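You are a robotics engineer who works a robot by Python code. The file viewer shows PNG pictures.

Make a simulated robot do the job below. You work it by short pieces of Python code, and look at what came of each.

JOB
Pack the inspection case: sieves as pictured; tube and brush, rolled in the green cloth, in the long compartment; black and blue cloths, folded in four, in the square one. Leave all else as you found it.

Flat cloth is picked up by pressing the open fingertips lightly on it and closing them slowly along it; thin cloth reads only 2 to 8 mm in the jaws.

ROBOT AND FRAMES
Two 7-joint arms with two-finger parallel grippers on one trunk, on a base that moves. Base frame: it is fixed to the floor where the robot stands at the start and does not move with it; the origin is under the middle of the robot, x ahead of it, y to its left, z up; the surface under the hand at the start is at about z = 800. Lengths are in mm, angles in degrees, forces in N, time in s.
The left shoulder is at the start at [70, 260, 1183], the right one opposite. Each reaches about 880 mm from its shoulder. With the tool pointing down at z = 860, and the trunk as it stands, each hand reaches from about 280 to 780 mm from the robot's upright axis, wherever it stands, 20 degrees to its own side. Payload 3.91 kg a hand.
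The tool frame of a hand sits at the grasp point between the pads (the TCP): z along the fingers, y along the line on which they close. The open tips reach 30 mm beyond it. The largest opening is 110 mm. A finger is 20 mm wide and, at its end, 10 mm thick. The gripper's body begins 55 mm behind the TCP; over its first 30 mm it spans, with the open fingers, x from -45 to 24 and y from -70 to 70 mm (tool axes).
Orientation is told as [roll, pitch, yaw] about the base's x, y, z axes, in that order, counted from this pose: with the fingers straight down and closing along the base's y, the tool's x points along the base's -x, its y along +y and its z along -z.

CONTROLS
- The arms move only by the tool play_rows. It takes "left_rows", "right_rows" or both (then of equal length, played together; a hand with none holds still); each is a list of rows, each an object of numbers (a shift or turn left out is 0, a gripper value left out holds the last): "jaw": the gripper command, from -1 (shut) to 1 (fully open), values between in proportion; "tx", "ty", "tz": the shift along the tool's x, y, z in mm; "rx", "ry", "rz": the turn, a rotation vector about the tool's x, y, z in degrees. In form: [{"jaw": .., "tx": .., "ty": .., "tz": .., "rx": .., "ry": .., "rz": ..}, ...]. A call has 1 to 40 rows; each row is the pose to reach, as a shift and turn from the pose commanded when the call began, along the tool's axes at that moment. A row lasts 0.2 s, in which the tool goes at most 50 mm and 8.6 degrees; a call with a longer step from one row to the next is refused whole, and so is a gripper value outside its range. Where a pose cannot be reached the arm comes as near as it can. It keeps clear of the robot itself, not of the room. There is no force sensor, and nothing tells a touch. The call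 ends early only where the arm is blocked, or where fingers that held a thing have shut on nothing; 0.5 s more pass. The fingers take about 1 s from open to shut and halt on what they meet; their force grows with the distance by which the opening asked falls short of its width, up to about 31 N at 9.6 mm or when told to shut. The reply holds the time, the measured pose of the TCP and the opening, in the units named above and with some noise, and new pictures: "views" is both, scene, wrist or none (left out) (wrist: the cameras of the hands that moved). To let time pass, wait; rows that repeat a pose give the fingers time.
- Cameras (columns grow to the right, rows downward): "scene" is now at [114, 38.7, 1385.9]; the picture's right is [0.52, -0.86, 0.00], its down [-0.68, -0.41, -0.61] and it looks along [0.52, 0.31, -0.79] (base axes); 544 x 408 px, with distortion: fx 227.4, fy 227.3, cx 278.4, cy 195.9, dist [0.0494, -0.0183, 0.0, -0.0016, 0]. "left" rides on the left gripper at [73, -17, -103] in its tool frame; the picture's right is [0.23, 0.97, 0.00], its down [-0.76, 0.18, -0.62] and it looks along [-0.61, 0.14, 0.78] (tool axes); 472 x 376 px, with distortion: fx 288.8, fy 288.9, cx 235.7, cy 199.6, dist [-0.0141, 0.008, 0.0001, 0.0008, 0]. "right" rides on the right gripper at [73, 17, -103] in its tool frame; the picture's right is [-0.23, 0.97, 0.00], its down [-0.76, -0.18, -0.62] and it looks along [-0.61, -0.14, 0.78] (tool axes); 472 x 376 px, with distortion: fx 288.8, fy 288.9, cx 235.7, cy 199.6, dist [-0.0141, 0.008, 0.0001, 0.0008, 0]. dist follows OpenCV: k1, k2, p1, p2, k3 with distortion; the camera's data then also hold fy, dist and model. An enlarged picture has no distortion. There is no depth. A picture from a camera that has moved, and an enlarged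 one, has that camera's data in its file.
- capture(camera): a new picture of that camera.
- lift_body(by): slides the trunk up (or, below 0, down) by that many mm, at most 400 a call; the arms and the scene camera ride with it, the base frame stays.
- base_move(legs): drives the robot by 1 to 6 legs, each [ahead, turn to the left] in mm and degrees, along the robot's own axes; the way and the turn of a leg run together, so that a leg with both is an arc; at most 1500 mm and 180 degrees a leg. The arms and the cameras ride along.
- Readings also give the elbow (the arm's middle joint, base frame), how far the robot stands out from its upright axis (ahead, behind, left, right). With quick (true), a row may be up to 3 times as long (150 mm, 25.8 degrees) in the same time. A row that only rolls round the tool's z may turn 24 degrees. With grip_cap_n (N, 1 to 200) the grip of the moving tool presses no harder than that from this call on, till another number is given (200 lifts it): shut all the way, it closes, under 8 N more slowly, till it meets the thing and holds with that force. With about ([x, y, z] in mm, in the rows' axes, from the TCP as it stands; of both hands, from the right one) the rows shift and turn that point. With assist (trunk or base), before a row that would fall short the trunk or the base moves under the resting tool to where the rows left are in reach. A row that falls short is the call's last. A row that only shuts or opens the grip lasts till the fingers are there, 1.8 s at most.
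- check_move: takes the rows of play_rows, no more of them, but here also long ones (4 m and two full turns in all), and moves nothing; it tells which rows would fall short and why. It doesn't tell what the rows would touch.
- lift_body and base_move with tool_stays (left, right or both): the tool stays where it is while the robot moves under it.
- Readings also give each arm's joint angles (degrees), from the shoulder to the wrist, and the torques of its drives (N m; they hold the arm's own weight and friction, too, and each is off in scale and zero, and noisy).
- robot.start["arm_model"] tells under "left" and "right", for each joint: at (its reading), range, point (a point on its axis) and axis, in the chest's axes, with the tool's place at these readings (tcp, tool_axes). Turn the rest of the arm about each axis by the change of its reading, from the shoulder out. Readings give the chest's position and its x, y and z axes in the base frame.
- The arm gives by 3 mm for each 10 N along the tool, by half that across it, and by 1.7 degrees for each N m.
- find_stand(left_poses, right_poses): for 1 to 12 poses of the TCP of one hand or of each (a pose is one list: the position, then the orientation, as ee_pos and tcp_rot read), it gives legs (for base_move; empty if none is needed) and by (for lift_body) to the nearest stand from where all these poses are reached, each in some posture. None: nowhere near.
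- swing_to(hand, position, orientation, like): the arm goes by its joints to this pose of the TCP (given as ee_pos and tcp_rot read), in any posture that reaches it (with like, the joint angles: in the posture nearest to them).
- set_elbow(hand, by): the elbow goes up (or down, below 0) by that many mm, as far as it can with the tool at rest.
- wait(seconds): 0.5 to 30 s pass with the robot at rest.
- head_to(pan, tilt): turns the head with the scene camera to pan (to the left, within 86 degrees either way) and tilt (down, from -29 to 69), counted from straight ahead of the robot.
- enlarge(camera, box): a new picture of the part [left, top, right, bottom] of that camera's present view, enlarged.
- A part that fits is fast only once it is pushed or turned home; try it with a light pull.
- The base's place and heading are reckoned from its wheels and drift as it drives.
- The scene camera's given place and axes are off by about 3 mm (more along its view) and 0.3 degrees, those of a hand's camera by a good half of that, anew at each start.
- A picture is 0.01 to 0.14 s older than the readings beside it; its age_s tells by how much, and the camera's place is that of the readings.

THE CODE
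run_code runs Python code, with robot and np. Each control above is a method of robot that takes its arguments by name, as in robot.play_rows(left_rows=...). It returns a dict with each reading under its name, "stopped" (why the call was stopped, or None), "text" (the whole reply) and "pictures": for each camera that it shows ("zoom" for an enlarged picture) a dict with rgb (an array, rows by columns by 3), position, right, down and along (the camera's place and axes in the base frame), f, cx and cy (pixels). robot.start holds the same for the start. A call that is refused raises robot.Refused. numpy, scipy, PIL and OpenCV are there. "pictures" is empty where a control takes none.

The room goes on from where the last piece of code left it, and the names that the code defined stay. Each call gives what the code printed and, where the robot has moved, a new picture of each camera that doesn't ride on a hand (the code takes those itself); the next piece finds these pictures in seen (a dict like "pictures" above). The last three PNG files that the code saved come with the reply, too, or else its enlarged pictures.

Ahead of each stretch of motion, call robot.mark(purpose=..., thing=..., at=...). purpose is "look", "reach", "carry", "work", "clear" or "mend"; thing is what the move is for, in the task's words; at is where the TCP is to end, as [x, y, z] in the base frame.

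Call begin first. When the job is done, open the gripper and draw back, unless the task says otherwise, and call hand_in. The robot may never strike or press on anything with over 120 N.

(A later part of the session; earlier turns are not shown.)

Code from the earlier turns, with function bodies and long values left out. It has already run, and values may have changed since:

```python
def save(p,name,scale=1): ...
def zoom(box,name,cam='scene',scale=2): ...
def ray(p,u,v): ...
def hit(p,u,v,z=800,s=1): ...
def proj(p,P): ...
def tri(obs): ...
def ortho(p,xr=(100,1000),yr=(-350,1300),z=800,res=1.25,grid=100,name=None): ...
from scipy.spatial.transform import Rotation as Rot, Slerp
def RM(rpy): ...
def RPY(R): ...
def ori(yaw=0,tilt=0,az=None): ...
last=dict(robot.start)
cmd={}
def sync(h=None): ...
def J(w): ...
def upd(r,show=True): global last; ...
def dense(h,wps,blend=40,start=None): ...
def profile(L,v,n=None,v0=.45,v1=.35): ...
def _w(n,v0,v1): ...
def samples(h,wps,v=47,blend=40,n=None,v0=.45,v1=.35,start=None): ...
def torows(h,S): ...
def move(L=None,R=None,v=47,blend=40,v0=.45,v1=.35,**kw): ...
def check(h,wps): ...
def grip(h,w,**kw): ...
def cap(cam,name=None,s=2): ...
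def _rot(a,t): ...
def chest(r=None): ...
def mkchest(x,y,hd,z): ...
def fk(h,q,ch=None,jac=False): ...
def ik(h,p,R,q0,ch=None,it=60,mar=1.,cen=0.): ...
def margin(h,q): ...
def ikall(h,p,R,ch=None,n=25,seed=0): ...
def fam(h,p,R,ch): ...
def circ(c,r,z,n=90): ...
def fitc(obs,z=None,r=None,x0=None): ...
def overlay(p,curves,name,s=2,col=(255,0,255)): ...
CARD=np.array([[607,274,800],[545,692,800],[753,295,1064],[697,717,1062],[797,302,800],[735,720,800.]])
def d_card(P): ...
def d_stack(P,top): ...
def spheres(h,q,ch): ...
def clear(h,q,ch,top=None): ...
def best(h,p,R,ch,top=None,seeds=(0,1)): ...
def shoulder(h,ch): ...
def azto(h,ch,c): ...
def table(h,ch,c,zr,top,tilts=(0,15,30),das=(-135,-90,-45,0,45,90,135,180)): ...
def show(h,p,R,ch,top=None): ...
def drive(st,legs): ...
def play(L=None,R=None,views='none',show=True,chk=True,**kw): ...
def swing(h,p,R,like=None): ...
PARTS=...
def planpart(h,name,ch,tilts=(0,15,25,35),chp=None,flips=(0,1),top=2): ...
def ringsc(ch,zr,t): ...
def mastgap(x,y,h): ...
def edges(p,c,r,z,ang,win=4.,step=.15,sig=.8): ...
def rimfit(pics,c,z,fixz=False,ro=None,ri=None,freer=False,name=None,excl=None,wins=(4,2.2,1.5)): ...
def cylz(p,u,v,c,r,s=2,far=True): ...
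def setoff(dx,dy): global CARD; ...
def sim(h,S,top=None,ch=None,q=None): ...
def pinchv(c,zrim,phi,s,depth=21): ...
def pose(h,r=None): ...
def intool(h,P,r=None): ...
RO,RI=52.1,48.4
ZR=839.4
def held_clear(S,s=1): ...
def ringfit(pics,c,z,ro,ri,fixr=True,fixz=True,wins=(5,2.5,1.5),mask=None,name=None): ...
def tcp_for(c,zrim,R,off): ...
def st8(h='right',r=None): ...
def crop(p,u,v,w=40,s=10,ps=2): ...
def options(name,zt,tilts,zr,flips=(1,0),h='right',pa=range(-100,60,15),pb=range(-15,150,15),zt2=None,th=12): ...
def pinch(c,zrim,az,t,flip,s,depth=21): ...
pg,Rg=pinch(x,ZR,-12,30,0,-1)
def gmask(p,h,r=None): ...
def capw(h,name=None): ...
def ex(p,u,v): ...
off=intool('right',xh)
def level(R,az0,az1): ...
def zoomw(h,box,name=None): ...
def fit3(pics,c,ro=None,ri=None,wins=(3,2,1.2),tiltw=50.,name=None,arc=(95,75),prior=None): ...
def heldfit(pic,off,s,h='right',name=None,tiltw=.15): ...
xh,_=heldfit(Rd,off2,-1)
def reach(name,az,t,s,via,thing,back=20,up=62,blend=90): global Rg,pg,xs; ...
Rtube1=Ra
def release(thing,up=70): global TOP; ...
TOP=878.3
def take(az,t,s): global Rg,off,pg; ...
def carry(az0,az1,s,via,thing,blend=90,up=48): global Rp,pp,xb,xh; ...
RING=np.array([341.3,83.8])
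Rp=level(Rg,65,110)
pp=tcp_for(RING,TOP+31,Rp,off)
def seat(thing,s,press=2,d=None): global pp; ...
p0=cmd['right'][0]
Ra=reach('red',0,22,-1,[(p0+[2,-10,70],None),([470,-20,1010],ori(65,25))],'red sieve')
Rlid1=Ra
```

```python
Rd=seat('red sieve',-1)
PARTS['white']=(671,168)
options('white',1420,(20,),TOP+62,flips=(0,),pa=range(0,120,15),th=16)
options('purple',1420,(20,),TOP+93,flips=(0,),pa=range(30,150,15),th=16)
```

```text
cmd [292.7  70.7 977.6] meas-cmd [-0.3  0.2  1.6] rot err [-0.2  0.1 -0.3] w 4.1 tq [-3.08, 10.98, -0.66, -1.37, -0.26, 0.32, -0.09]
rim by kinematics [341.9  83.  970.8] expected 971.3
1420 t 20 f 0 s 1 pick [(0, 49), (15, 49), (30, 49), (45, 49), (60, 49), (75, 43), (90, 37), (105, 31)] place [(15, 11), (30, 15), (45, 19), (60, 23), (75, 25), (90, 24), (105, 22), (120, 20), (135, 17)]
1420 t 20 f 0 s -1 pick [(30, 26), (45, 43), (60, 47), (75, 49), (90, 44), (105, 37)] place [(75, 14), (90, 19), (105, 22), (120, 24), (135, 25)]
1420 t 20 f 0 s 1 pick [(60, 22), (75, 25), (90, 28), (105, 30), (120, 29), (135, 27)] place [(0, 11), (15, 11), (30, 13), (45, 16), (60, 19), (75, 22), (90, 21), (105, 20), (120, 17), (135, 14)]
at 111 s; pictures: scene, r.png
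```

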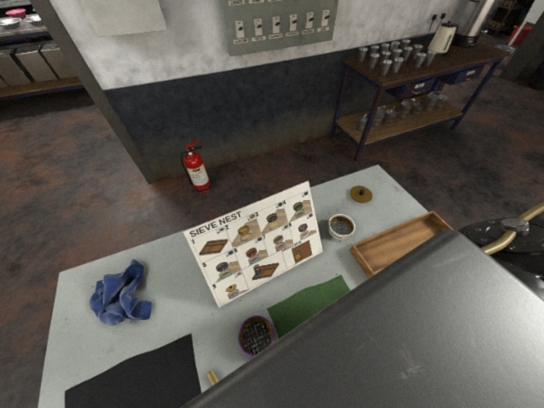

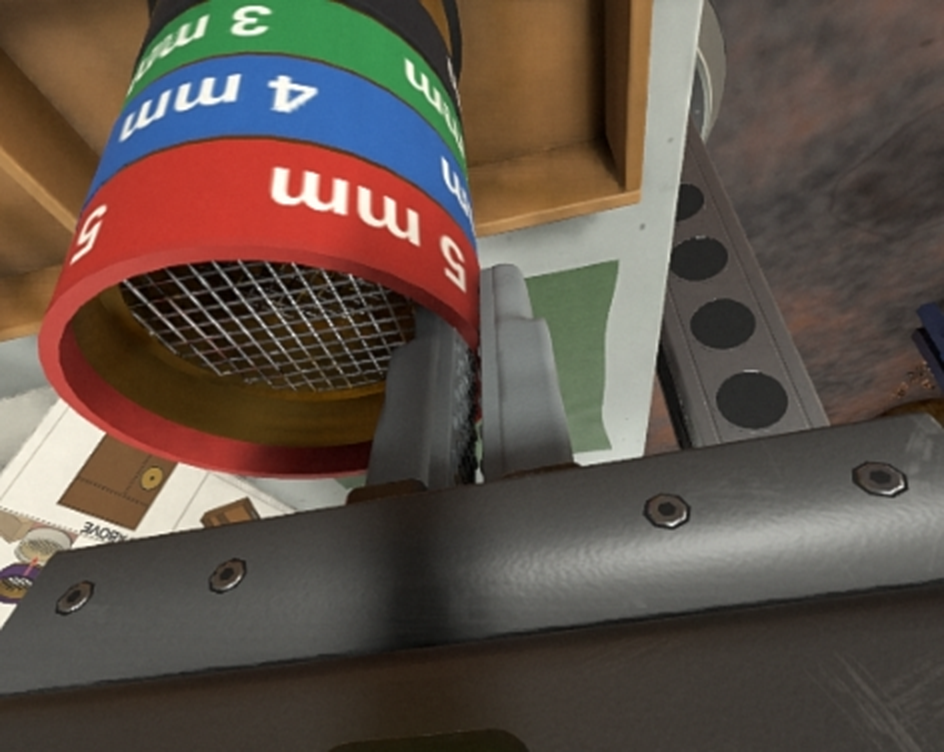

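```python
release('red sieve'); assert last['right_width']>15
p0=cmd['right'][0]
Ra=reach('white',65,20,-1,[(p0+[2,-10,65],None),([470,110,1045],ori(80,21))],'white sieve')
```

```text
w 25.9
{'card': 127, 'stack': 97, 'stackH': 71, 'low': 105, 'chest': 304, 'margin': 21, 'err': np.float64(0.0), 'q': [49, 75, -98, 93, -28, 2, 47]}
[432.0, 16.0, 1334.0] [49.2, 75.3, -97.4, 93.2, -28.5, 1.4, 47.4] {'card': 128, 'stack': 165, 'stackH': 129, 'low': 105, 'chest': 326}
[668.6 167.2 839.4  52.1  48.4] inliers 85/86 med 0.06
[668.7 167.2 839.3   0.    0. ] inl 92/92 med 0.07
at 115 s; pictures: scene, r.png, ov.png
```

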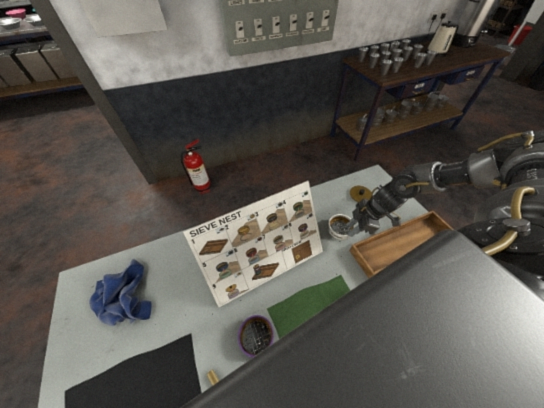

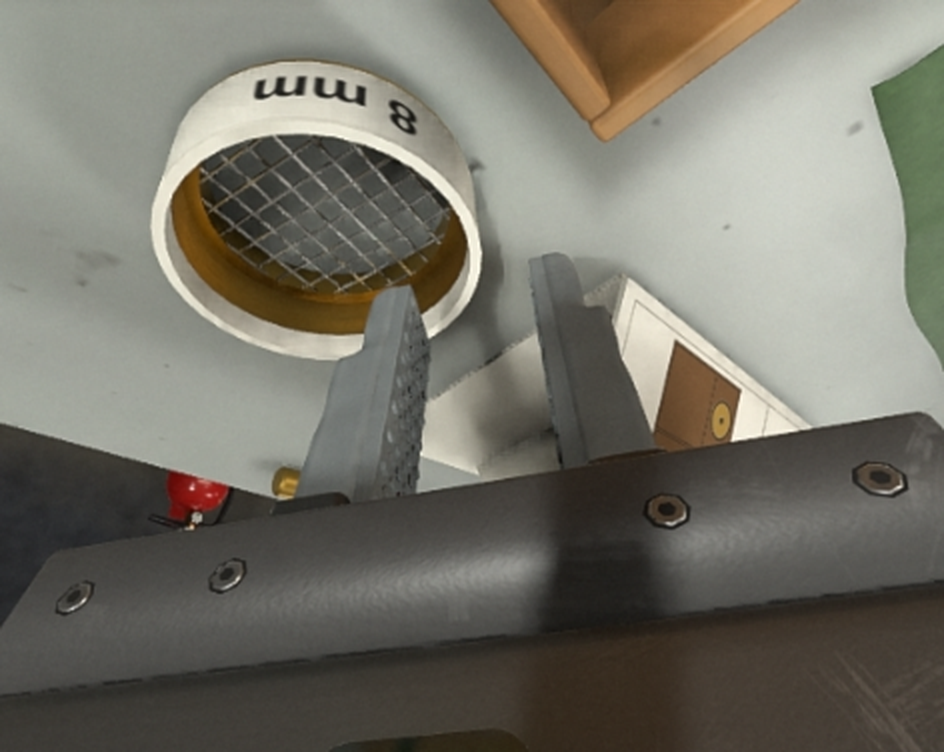

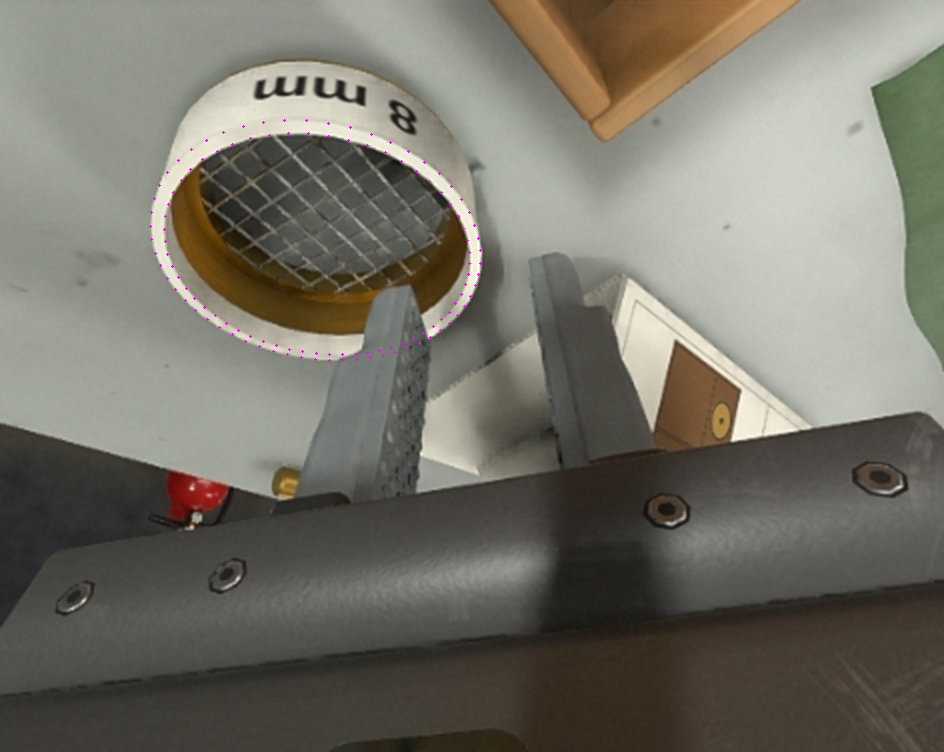

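```python
take(65,20,-1)
Rc=carry(65,105,-1,[(pg+[-3,-15,110],None),([470,70,1080],level(Rg,65,85))],'white sieve',blend=100)
```

```text
cmd [621.5 181.6 848.3] meas-cmd [-0.4 -0.  -0.7] rot err [-0.1  0.2  0.1] w 4.1 tq [11.46, 11.15, 3.11, -1.35, 0.4, 0.19, -0.04]
gripped [667.8 169.2 839.    0.    0. ] inl 65/65 med 0.01 [ -5.  -47.6  10.8]
{'card': 101, 'stack': 158, 'stackH': 123, 'low': 64, 'chest': 321, 'margin': 22, 'err': np.float64(0.0), 'q': [51, 121, -113, 120, -36, 12, -14]} held-card 78 held-stack 39
[197.0, -7.0, 1514.0] [52.6, 121.0, -113.2, 120.3, -37.0, 11.9, -13.6]
held [ 340.1   83.8 1049.4    0.3    0.5] inl 61/64 med 0.02 [ -5.3 -48.9  12. ]
below [338.8  83.5 971.6  -0.    0. ] inl 95/108 med 0.09
at 120 s; pictures: scene, r.png
```

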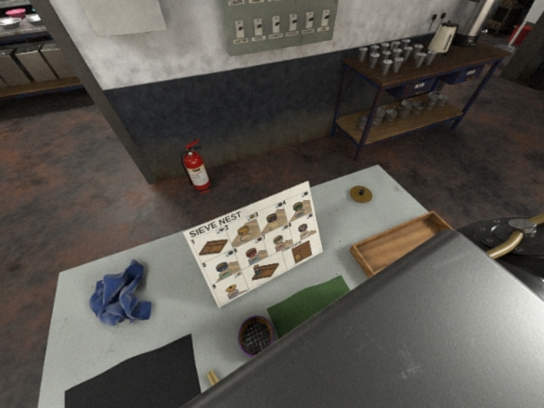

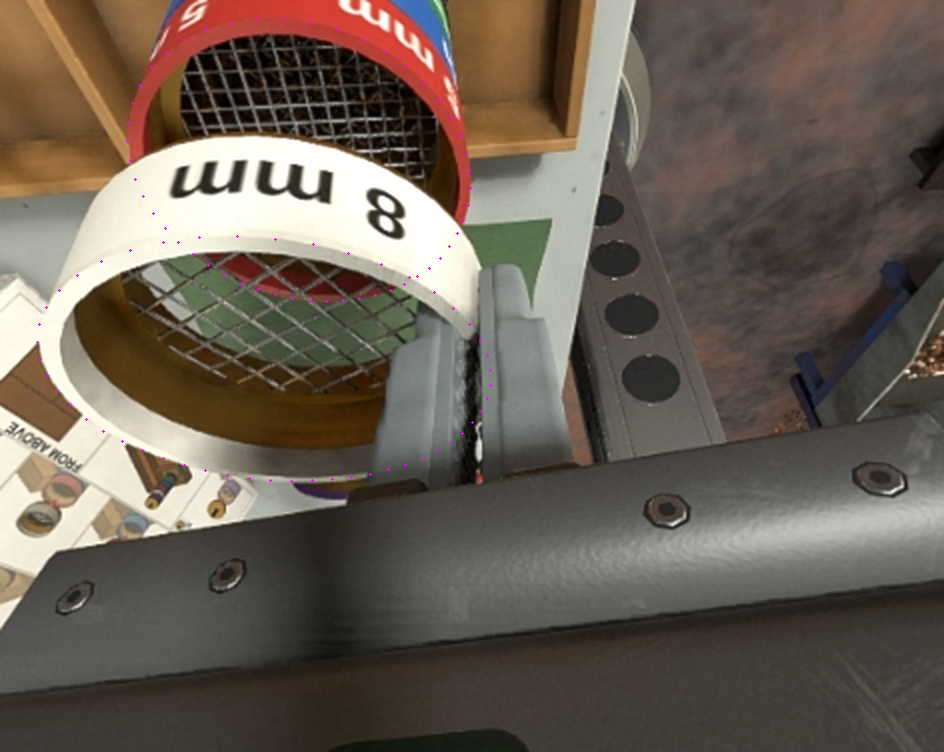

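```python
Rd=seat('white sieve',-1,d=np.array([-.8,0]))
PARTS['purple']=(419,599)
pg_,Rg_=pinch(PARTS['purple'],ZR,90,20,0,1); p0=cmd['right'][0]
wp=[(p0+[2,-10,62],None),([420,200,1060],ori(95,20)),([470,430,960],None),(pg_+[0,-20,62],Rg_)]
print(sim('right',samples('right',wp,blend=90),top=TOP+31),check('right',wp))
```

```text
cmd [ 294.1   62.6 1008.8] meas-cmd [0.  0.1 1.8] rot err [-0.1  0.1 -0.4] w 3.7 tq [-4.14, 8.35, 1.11, -1.65, -0.35, 0.26, 0.05]
rim by kinematics [ 340.6   83.5 1002. ] expected 1002.3
{'card': 101, 'stack': 98, 'stackH': 72, 'low': 105, 'chest': 72, 'margin': 5, 'err': np.float64(0.0), 'q': [52, 27, -104, 116, -49, -44, 79]} every row is in reach
at 122 s; pictures: scene, r.png
```

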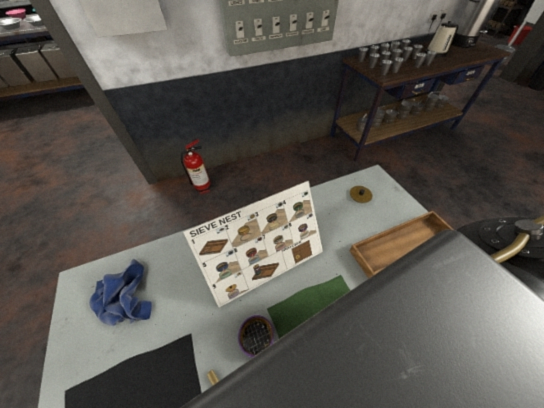

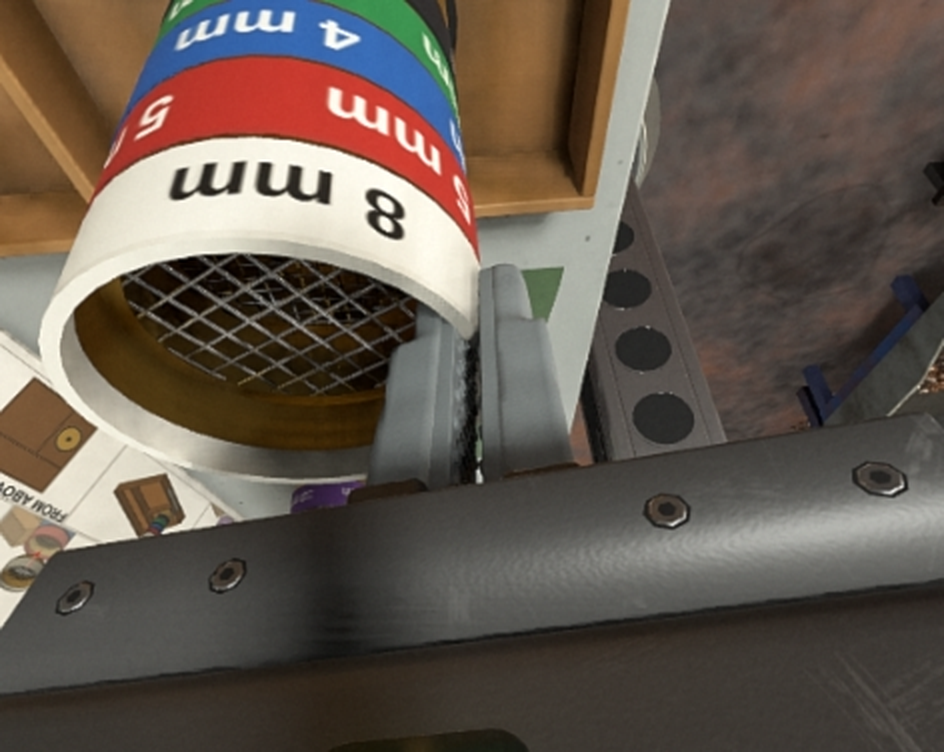

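```python
release('white sieve'); assert last['right_width']>15
p0=cmd['right'][0]
Ra=reach('purple',85,20,1,[(p0+[2,-8,68],None),([480,150,1065],ori(95,20)),([510,380,975],ori(85,20))],'purple sieve')
```

```text
w 25.9
{'card': 106, 'stack': 99, 'stackH': 72, 'low': 105, 'chest': 82, 'margin': 12, 'err': np.float64(0.0), 'q': [48, 28, -99, 117, -51, -47, 82]}
[555.0, 248.0, 1184.0] [48.2, 28.3, -99.0, 117.5, -52.1, -46.8, 82.7] {'card': 105, 'stack': 221, 'stackH': 304, 'low': 105, 'chest': 83}
[417.6 600.3 839.4  52.1  48.4] inliers 82/87 med 0.08
[417.6 600.3 839.4  -0.   -0. ] inl 91/94 med 0.06
at 127 s; pictures: scene, r.png, ov.png
```

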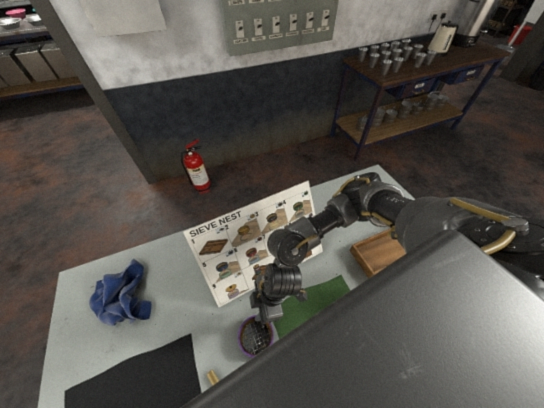

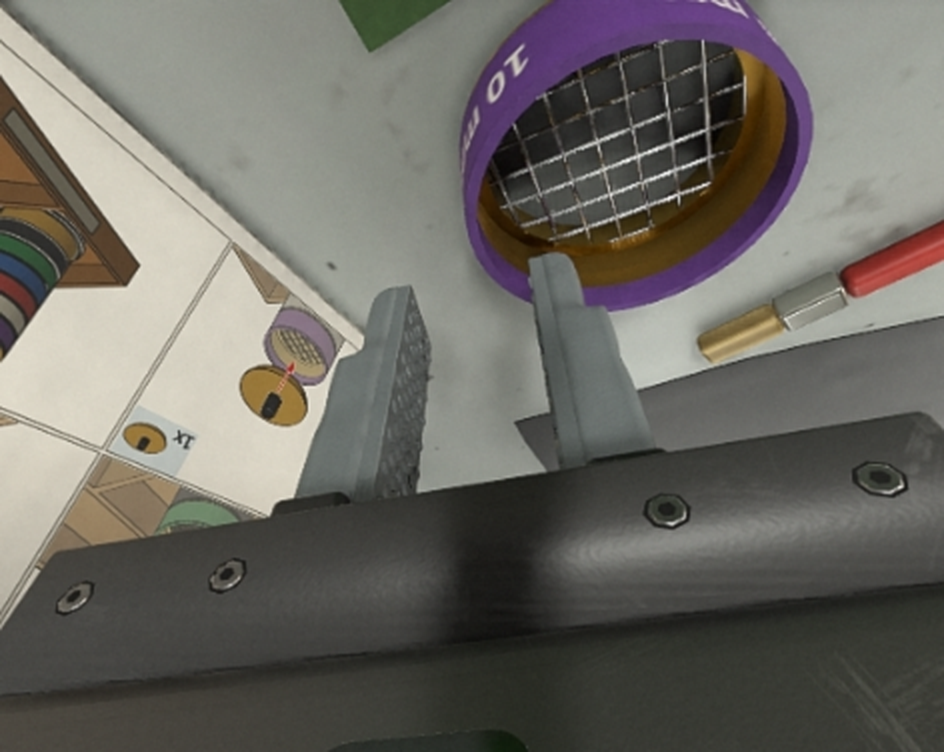

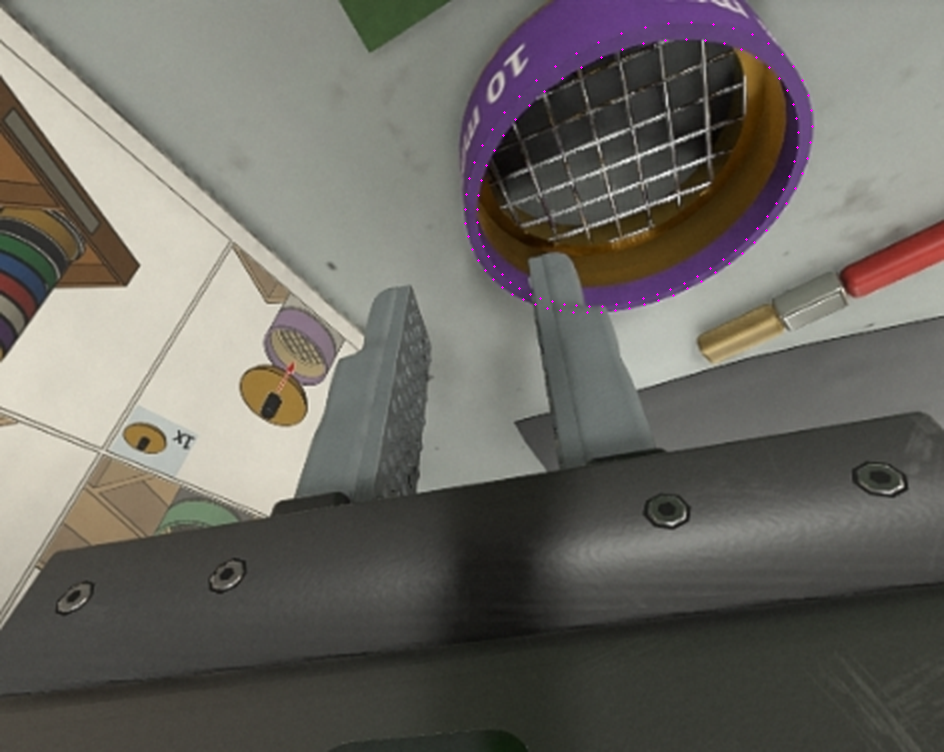

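```python
Rbrush1=Ra; RING=np.array([340.8,83.5])
take(85,20,1)
Rc=carry(85,80,1,[(pg+[3,-10,80],None),([540,380,1010],None),([530,170,1110],level(Rg,85,82))],'purple sieve',blend=100)
```

```text
cmd [468.1 589.  848.3] meas-cmd [ 0.2  0.1 -0.1] rot err [-0.2  0.4 -0.1] w 3.3 tq [14.6, -0.36, 3.47, 2.13, 0.3, 0.15, -0.09]
gripped [417.9 600.7 839.3  -0.   -0. ] inl 55/56 med 0.04 [-3.5 51.2 11.1]
{'card': 81, 'stack': 158, 'stackH': 133, 'low': 63, 'chest': 87, 'margin': 11, 'err': np.float64(0.0), 'q': [64, 121, -102, 121, -47, 14, 17]} held-card 87 held-stack 39
[183.0, -10.0, 1486.0] [64.8, 121.1, -102.3, 121.4, -48.4, 13.2, 17.8]
held [ 339.9   83.8 1082.1    0.1   -0.8] inl 45/56 med 0.05 [-3.2 51.3 11.1]
below [ 339.    83.3 1002.6   -0.     0. ] inl 58/72 med 0.10
at 133 s; pictures: scene, r.png
```

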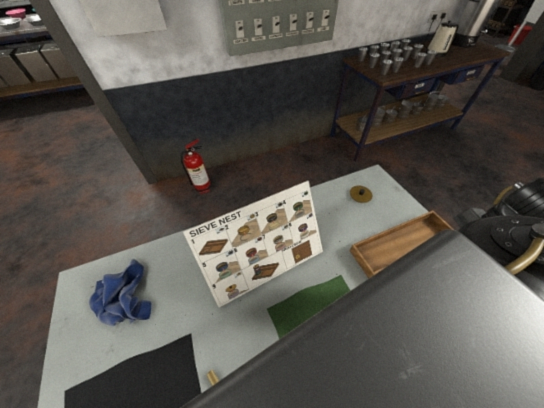

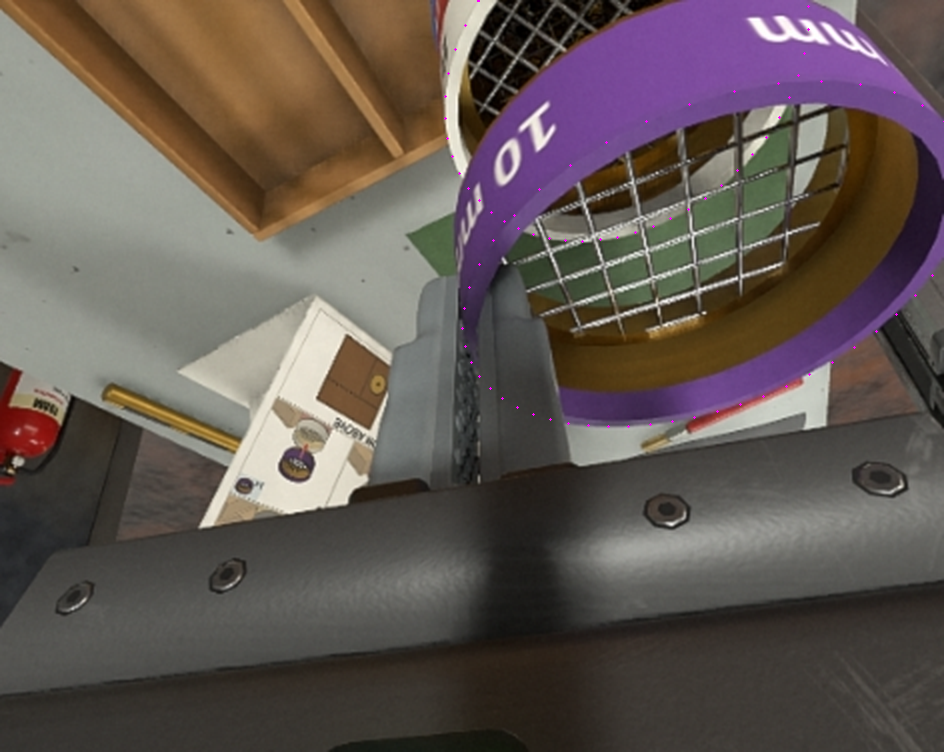

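```python
Rd=seat('purple sieve',1,d=np.array([-.6,-.3]))
LID=np.array([805,-19.])
def knob(c,ztop,az,t,depth=17):
    R=ori(az,t,az); st=np.sin(np.radians(t)); tip=np.array([c[0]+10*st*np.cos(np.radians(az)),c[1]+10*st*np.sin(np.radians(az)),ztop-depth+8*st]); return tip-30*R[:,2],R
for t in (22,28,34):
    print(t,[(a,round(min(best('right',p+[0,0,dz],R,chest(),1035,seeds=(0,))[0] for dz in (0,60)))) for a in range(-60,30,15) for p,R in [knob(LID,834,a,t)]],
      [(a,round(min(best('right',p+[0,0,dz],R,chest(),1035,seeds=(0,))[0] for dz in (0,50)))) for a in range(45,150,15) for p,R in [knob(RING,1058,a,t)]])
```

```text
cmd [ 388.5   67.5 1040.5] meas-cmd [0.8 0.  1.8] rot err [-0.2  0.6  0. ] w 3.3 tq [-2.28, 6.17, 3.11, -1.73, 0.2, 0.17, -0.05]
rim by kinematics [ 340.9   83.2 1033.6] expected 1033.3
22 [(-60, -1000000000), (-45, -1000000000), (-30, 1), (-15, -1000000000), (0, -1000000000), (15, -1000000000)] [(45, 10), (60, 12), (75, 15), (90, 19), (105, 19), (120, 19), (135, 17)]
28 [(-60, -1000000000), (-45, -1000000000), (-30, 23), (-15, 19), (0, -1000000000), (15, -1000000000)] [(45, 10), (60, 12), (75, 16), (90, 20), (105, 24), (120, 23), (135, 22)]
34 [(-60, -1000000000), (-45, -1000000000), (-30, 31), (-15, 29), (0, -1000000000), (15, -1000000000)] [(45, 12), (60, 13), (75, 17), (90, 22), (105, 27), (120, 28), (135, 24)]
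at 135 s; pictures: scene, r.png
```

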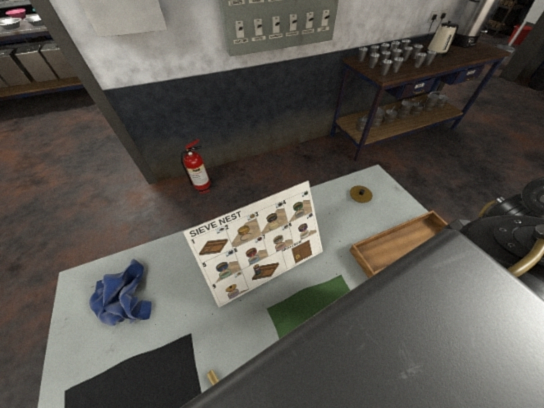

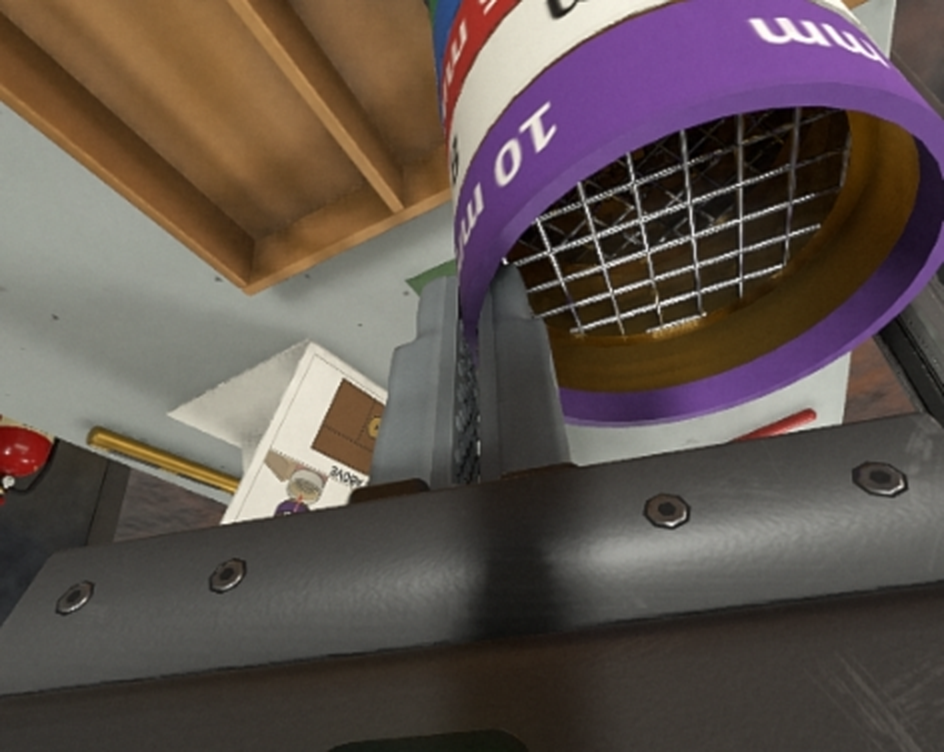

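```python
release('purple sieve'); assert last['right_width']>15
p0=cmd['right'][0]; pg,Rg=knob(LID,834,-25,30)
wp=[(p0+[3,-8,65],None),([560,30,1080],ori(45,25)),(pg+[-22,10,62],Rg,50)]
sm=sim('right',samples('right',wp,blend=100),top=TOP); print(sm); assert sm['stack']>30 and sm['card']>30
robot.mark(purpose='reach',thing='lid of the sieve nest',at=list(map(float,pg)))
move(R=wp,blend=100)
Ra=capw('right','r.png'); Za=zoomw('right',[130,20,360,200],'z1.png')
```

```text
w 26.3
{'card': 201, 'stack': 99, 'stackH': 73, 'low': 87, 'chest': 335, 'margin': 24, 'err': np.float64(0.0), 'q': [63, 63, -117, 61, -16, -9, 132]}
t 139.0 stopped None
  left [407.8, 1026.6, 1141.3] [-0.3, -0.2, -49.8] w 109.9 elb [296.0, 1223.0, 1470.0] q [111.2, 65.5, -122.5, 143.8, -75.0, -5.0, 105.1]
  right [773.1, -5.6, 907.7] [0.0, -29.8, -24.9] w 50.3 elb [497.0, 62.0, 1314.0] q [61.1, 63.2, -114.4, 60.2, -16.5, -8.9, 130.7]
  chest [161.4, 595.7, 1420.1] base [158.8, 597.5, 10.5]
at 139 s; pictures: scene, r.png, z1.png
```

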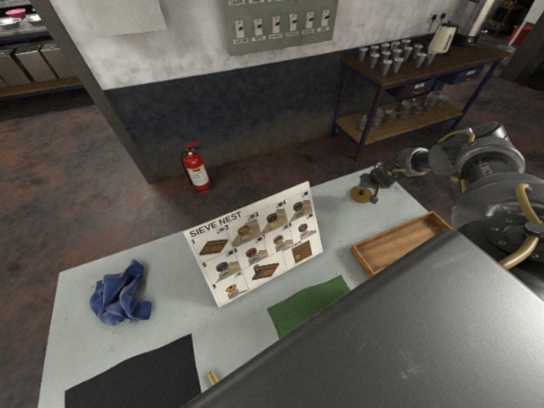

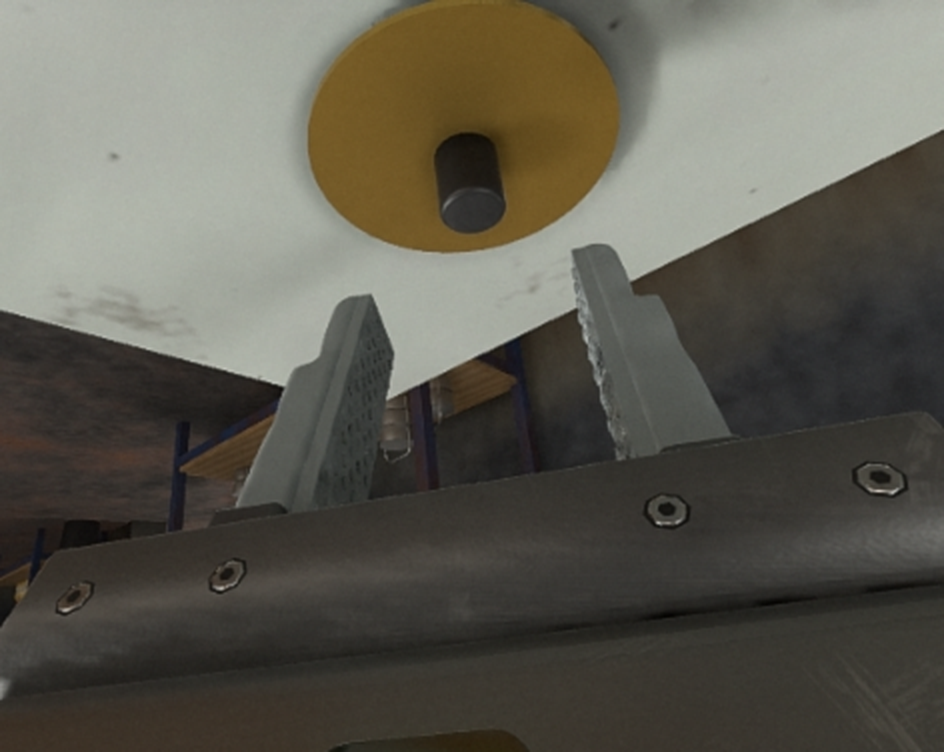

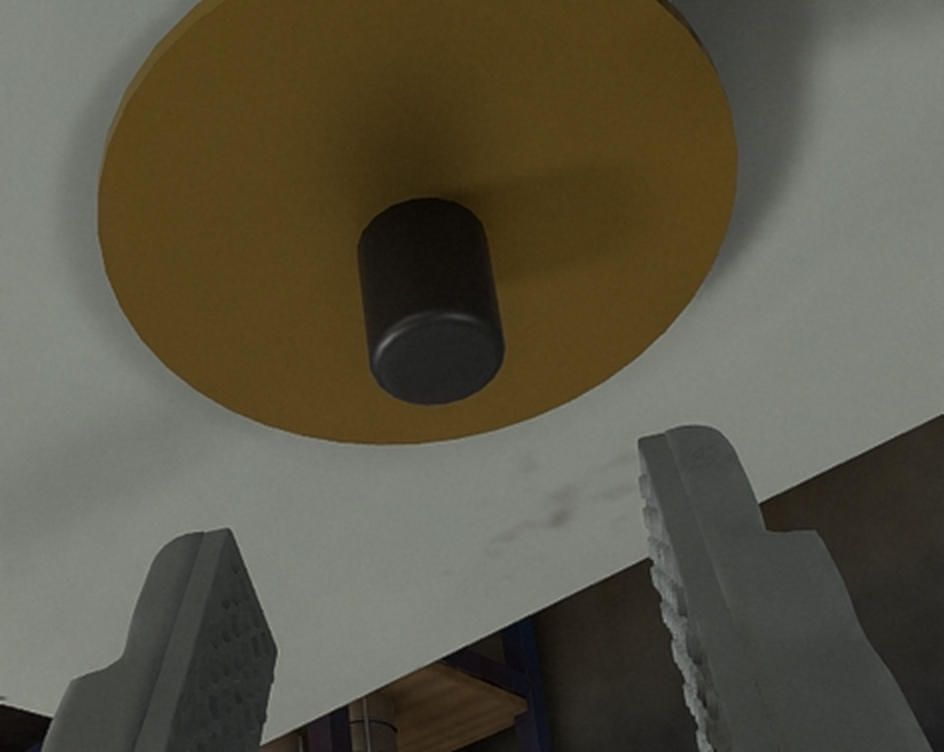

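```python
disc=[(98,210),(108,275),(140,338),(200,395),(290,433),(390,444),(490,431),(590,390),(680,315),(725,230),(737,160)]
d1=[(735,300),(722,340),(690,370),(715,277),(670,262),(625,267),(590,283)]
print(fitc([(Za,2,disc)],r=52,x0=811)); print(fitc([(Za,2,disc),(Rlid1,2,d1)],x0=811))
xl=fitc([(Za,2,disc)],r=52,x0=811)[0]
kb=[(360,243),(375,215),(400,201),(430,197),(465,207),(483,228)]; kt=[(370,358),(378,385),(405,402),(435,405),(470,395),(497,372),(505,348)]
for z in (810,812): print('base',fitc([(Za,2,kb)],z=z))
for z in (831,834,837): print('top',fitc([(Za,2,kt)],z=z))
```

```text
(array([806.3, -18.7, 810.8,  52. ]), 0.2)
(array([807.2, -18.8, 807.4,  54.8]), 1.35)
base (array([806.6, -18.7, 810. ,  10.6]), 0.09)
base (array([804.9, -17.7, 812. ,  10.5]), 0.09)
top (array([809.2, -20.4, 831. ,  11. ]), 0.1)
top (array([806.1, -18.6, 834. ,  10.8]), 0.1)
top (array([803.1, -16.7, 837. ,  10.5]), 0.09)
at 139 s; pictures: none, as the robot has not moved
```

```python
c=np.array([806.3,-18.7,810.6])-1.2*Rg[:,1]; pg,Rg=knob(c,834,-25,30,19)
move(R=[(pg+[-5,2,25],Rg),(pg,Rg)],v=30,show=False)
grip('right',0,show=False); st8(); assert 17<last['right_width']<24
off=intool('right',c); off[1]=0; print(off)
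Rp=level(Rg,-25,100); pp=tcp_for(RING,1033.6+3,Rp,off)
wp=[(pg+[-10,5,110],None),([560,20,1090],level(Rg,-25,40)),(pp+[15,0,65],level(Rg,-25,95)),(pp+[0,0,38],Rp)]
S=samples('right',wp,blend=100); sm=sim('right',S,top=TOP); hs=min(np.hypot(max(np.linalg.norm((p+R@off)[:2]-RING)-104,0),max((p+R@off)[2]-11-TOP,0)) for p,R,_ in S); print(sm,hs); assert hs>20
robot.mark(purpose='carry',thing='lid of the sieve nest',at=list(map(float,pp)))
move(R=wp,blend=100,show=False); st8()
Rc=capw('right','r.png')
p,R=pose('right'); c=p+R@(off+[0,1.2,0])
xh,info=fit3([Rc],c,ro=52,ri=52,arc=(95,0),prior=lambda y:[1.5*((y[:3]-p)@R[:,1]-1.2),.5*(y[2]-c[2])],tiltw=.15); print('held',c,xh,info)
xb,info=fit3([Rc],[*RING,TOP],prior=lambda y:[.5*(y[2]-TOP)],arc=(100,90)); print('below',xb,info)
overlay(Rc,[circ(xh,52,xh[2],50),circ(xb,RO,xb[2],50)],'ov.png')
```

```text
cmd [796.7 -15.6 845. ] meas-cmd [-0.8 -1.  -0.9] rot err [ 0.   0.1 -0.3] w 20.7 tq [17.39, 9.75, 0.71, -6.09, 0.51, -0.38, -0.06]
[ 7.8  0.  34.2]
{'card': 208, 'stack': 136, 'stackH': 112, 'low': 43, 'chest': 350, 'margin': 24, 'err': np.float64(0.1), 'q': [55, 121, -101, 117, -49, 28, -7]} 30.299999999999955
  cmd [ 342.6   73.3 1108.1] meas-cmd [-0.2 -0.3  0.5] rot err [-0.   0.2  0.1] w 20.7 tq [-4.17, 8.63, 3.37, -2.53, -0.18, 0.59, -0.1]
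held [ 339.3   83.  1075.1] [ 338.8   85.8 1075.6   -1.1    0.3] inl 29/30 med 0.05
below [ 339.3   83.4 1033.6   -0.    -0. ] inl 53/69 med 0.10
at 146 s; pictures: scene, r.png, ov.png
```

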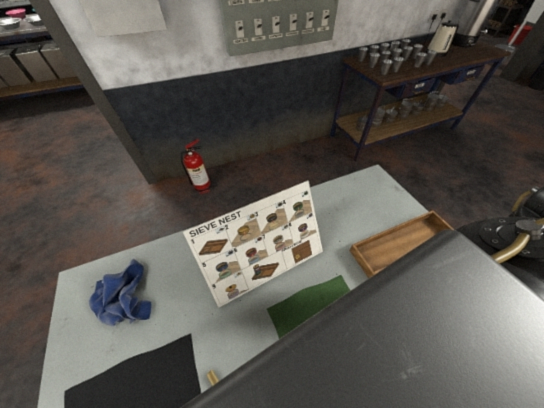

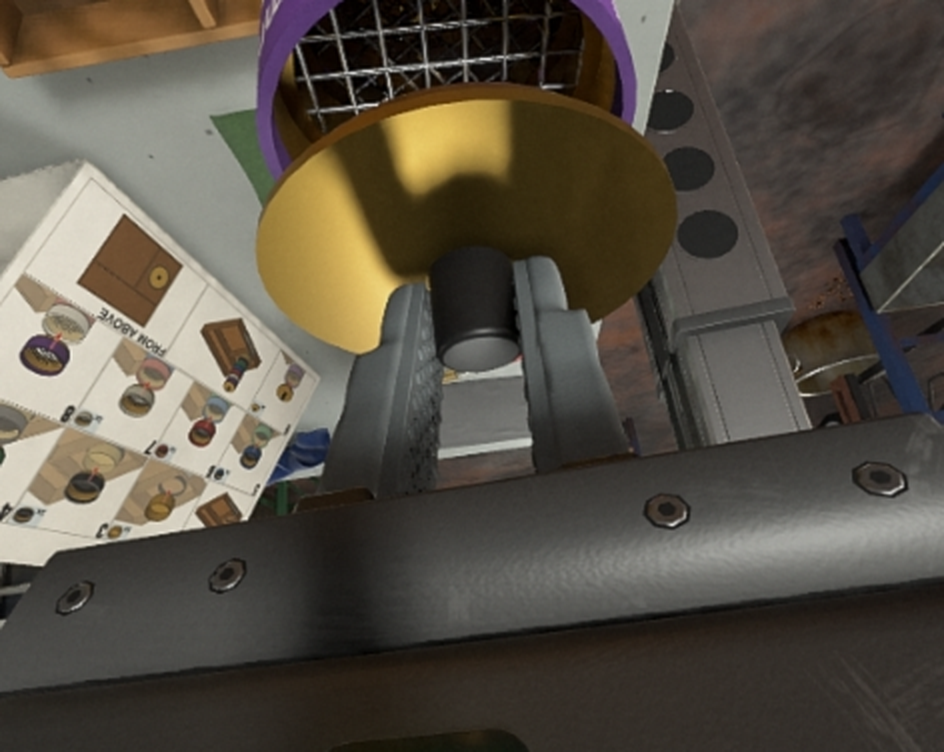

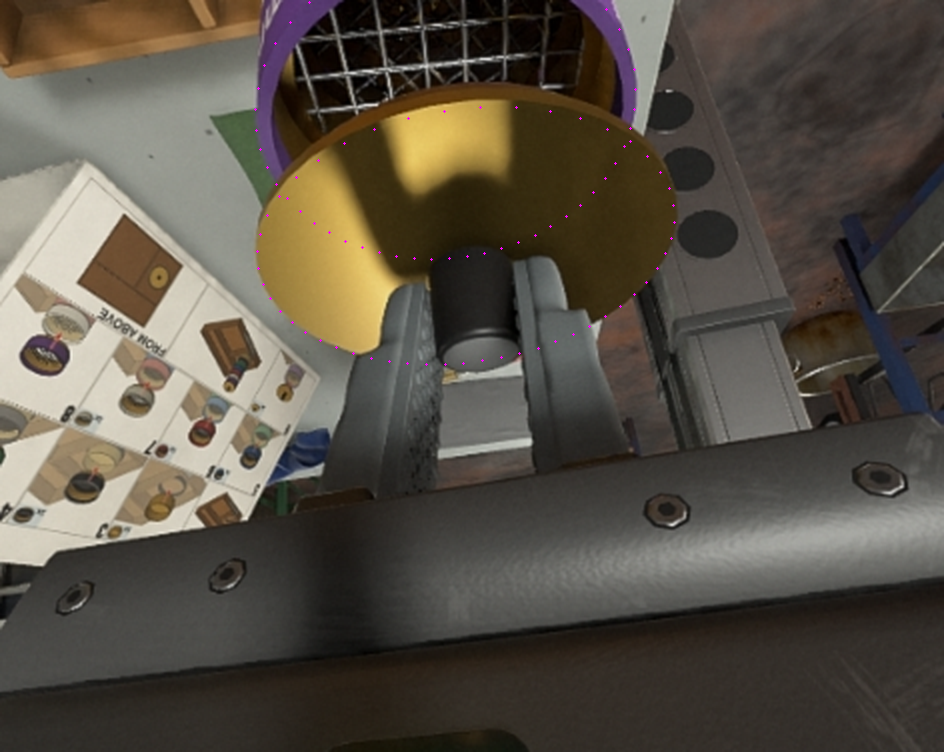

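```python
pp[:2]=cmd['right'][0][:2]+[.3,-.8]
move(R=[(pp+[0,0,14],Rp),(pp+[0,0,-2],Rp)],v=12,v1=.25,show=False); st8()
p,R=pose('right'); print('lid top',p+R@off)
Rd=capw('right','r.png'); Zd=zoomw('right',[110,0,360,200],'z1.png')
```

```text
cmd [ 342.9   72.5 1068.1] meas-cmd [ 0.2 -0.1  1. ] rot err [-0.1  0.1  0. ] w 20.7 tq [-2.92, 8.66, 2.86, -2.24, -0.23, 0.49, -0.07]
lid top [ 341.3   82.5 1035.6]
at 147 s; pictures: scene, r.png, z1.png
```

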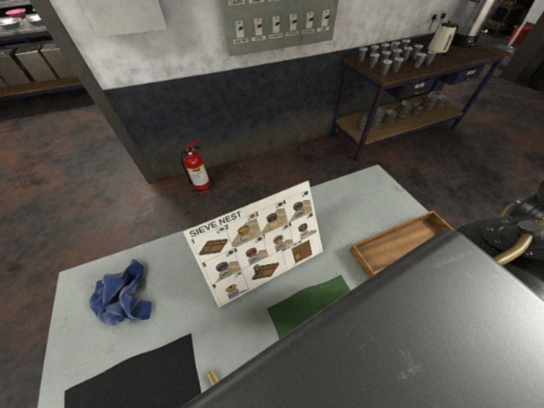

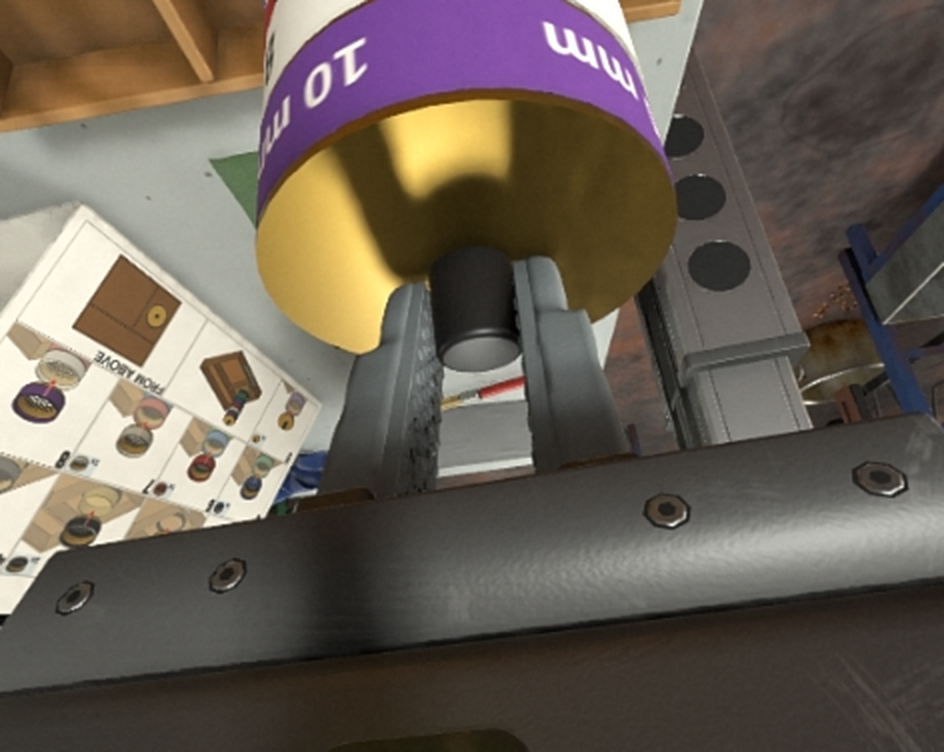

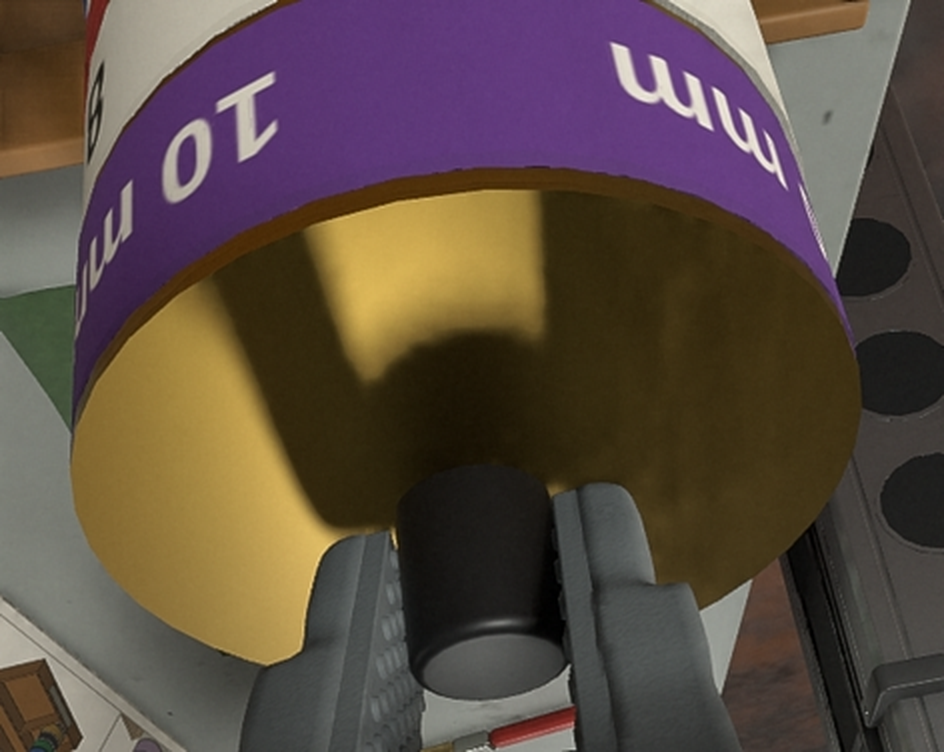

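```python
robot.mark(purpose='work',thing='lid of the sieve nest',at=list(map(float,pp+[0,0,-1])))
zc=last['right_ee_pos'][2]; pc=np.array([pp[0],pp[1],zc])
move(R=[(pc+[-.3,1.5,-7.5],Rp)],v=4,show=False); st8()
move(R=[(pc+[0,0,2.5],Rp)],v=6,show=False); st8()
Zd=zoomw('right',[110,0,360,200],'z1.png')
```

```text
cmd [ 342.6   74.  1061.6] meas-cmd [ 0.3 -1.2  7.4] rot err [-0.1  0.1  0. ] w 20.7 tq [-4.42, 4.88, 0.23, -2.11, -0.1, -0.52, -0.12]
  cmd [ 342.9   72.5 1071.6] meas-cmd [0.1 0.7 0.3] rot err [-0.   0.2  0. ] w 20.7 tq [-3.6, 8.64, 3.4, -2.44, -0.17, 0.54, -0.09]
at 149 s; pictures: scene, z1.png
```

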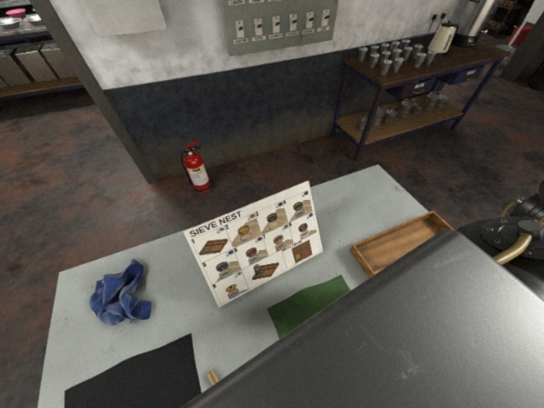

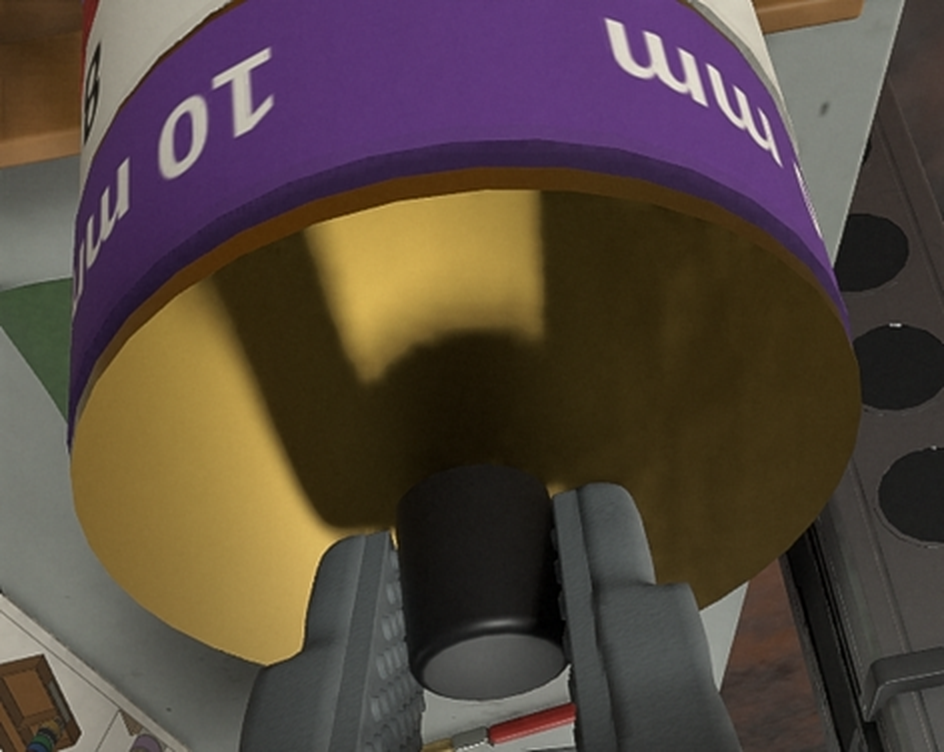

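```python
robot.mark(purpose='clear',thing='lid of the sieve nest',at=list(map(float,pc+[0,-20,60])))
play(R=[(pc+[0,0,-.7],Rp,-1.),(pc+[0,0,-.7],Rp,-1.)]+[(pc+[0,0,-.7],Rp,J(48))]*3,show=False); print(last['right_width']); TOP=1062
Zd=zoomw('right',[110,0,360,200],'z1.png')
for v in ((736,288),(736,331),(940,311),(940,346)): print(hit(Rtube1,*v,810,2))
T0=hit(Rtube1,728,310,811,2); T1=hit(Rtube1,940,328.5,811,2); td=(T1-T0)/np.linalg.norm(T1-T0); taz=np.degrees(np.arctan2(td[1],td[0])); print(T0,td,taz)
print('card back corner',hit(Rtube1,891,177,800,2),CARD[4])
c,C=chest()
for zt in (1230,1290):
  for d in (30,45,60):
    row=[]
    for t in (20,30,40):
      for roll in (-10,0):
        R=Rot.from_rotvec(td*np.radians(roll)).as_matrix()@ori(taz,t); p=T0+td*d-20*R[:,2]
        b=best('right',p,R,(np.array([c[0],c[1],zt]),C),TOP,seeds=(0,1)); row.append(f"t{t}r{roll}:"+('x' if b[1] is None else f"m{margin('right',b[1]).min():.0f}c{b[2]['card']:.0f}l{b[2]['low']:.0f}"))
    print(zt,d,row)
```

```text
47.7
[856.7 288.8 810. ]
[881.5 313.3 810. ]
[835.9 406.1 810. ]
[856. 439. 810.]
[869.2 295.6 811. ] [-0.2  1.   0. ] 101.09000399036225
card back corner [793.3 313.1 800. ] [793. 308. 800.]
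1230 30 ['t20r-10:m33c1l13', 't20r0:m26c6l25', 't30r-10:m36c4l2', 't30r0:m18c2l6', 't40r-10:m29c16l-22', 't40r0:m13c20l-18']
1230 45 ['t20r-10:m33c0l13', 't20r0:m26c5l25', 't30r-10:m37c1l2', 't30r0:m22c-1l6', 't40r-10:m33c4l-22', 't40r0:m16c9l-18']
1230 60 ['t20r-10:m33c-0l13', 't20r0:m26c4l25', 't30r-10:m37c0l2', 't30r0:m26c-4l6', 't40r-10:m37c1l-22', 't40r0:m20c-0l-18']
1290 30 ['t20r-10:m37c1l13', 't20r0:m14c-3l25', 't30r-10:m29c4l2', 't30r0:m7c-3l6', 't40r-10:m17c16l-22', 't40r0:x']
1290 45 ['t20r-10:m37c0l13', 't20r0:m18c-2l25', 't30r-10:m33c1l2', 't30r0:m11c-10l6', 't40r-10:m22c4l-22', 't40r0:x']
1290 60 ['t20r-10:m37c-0l13', 't20r0:m23c1l25', 't30r-10:m37c0l2', 't30r0:m14c-14l6', 't40r-10:m24c1l-22', 't40r0:x']
at 150 s; pictures: scene, z1.png
```

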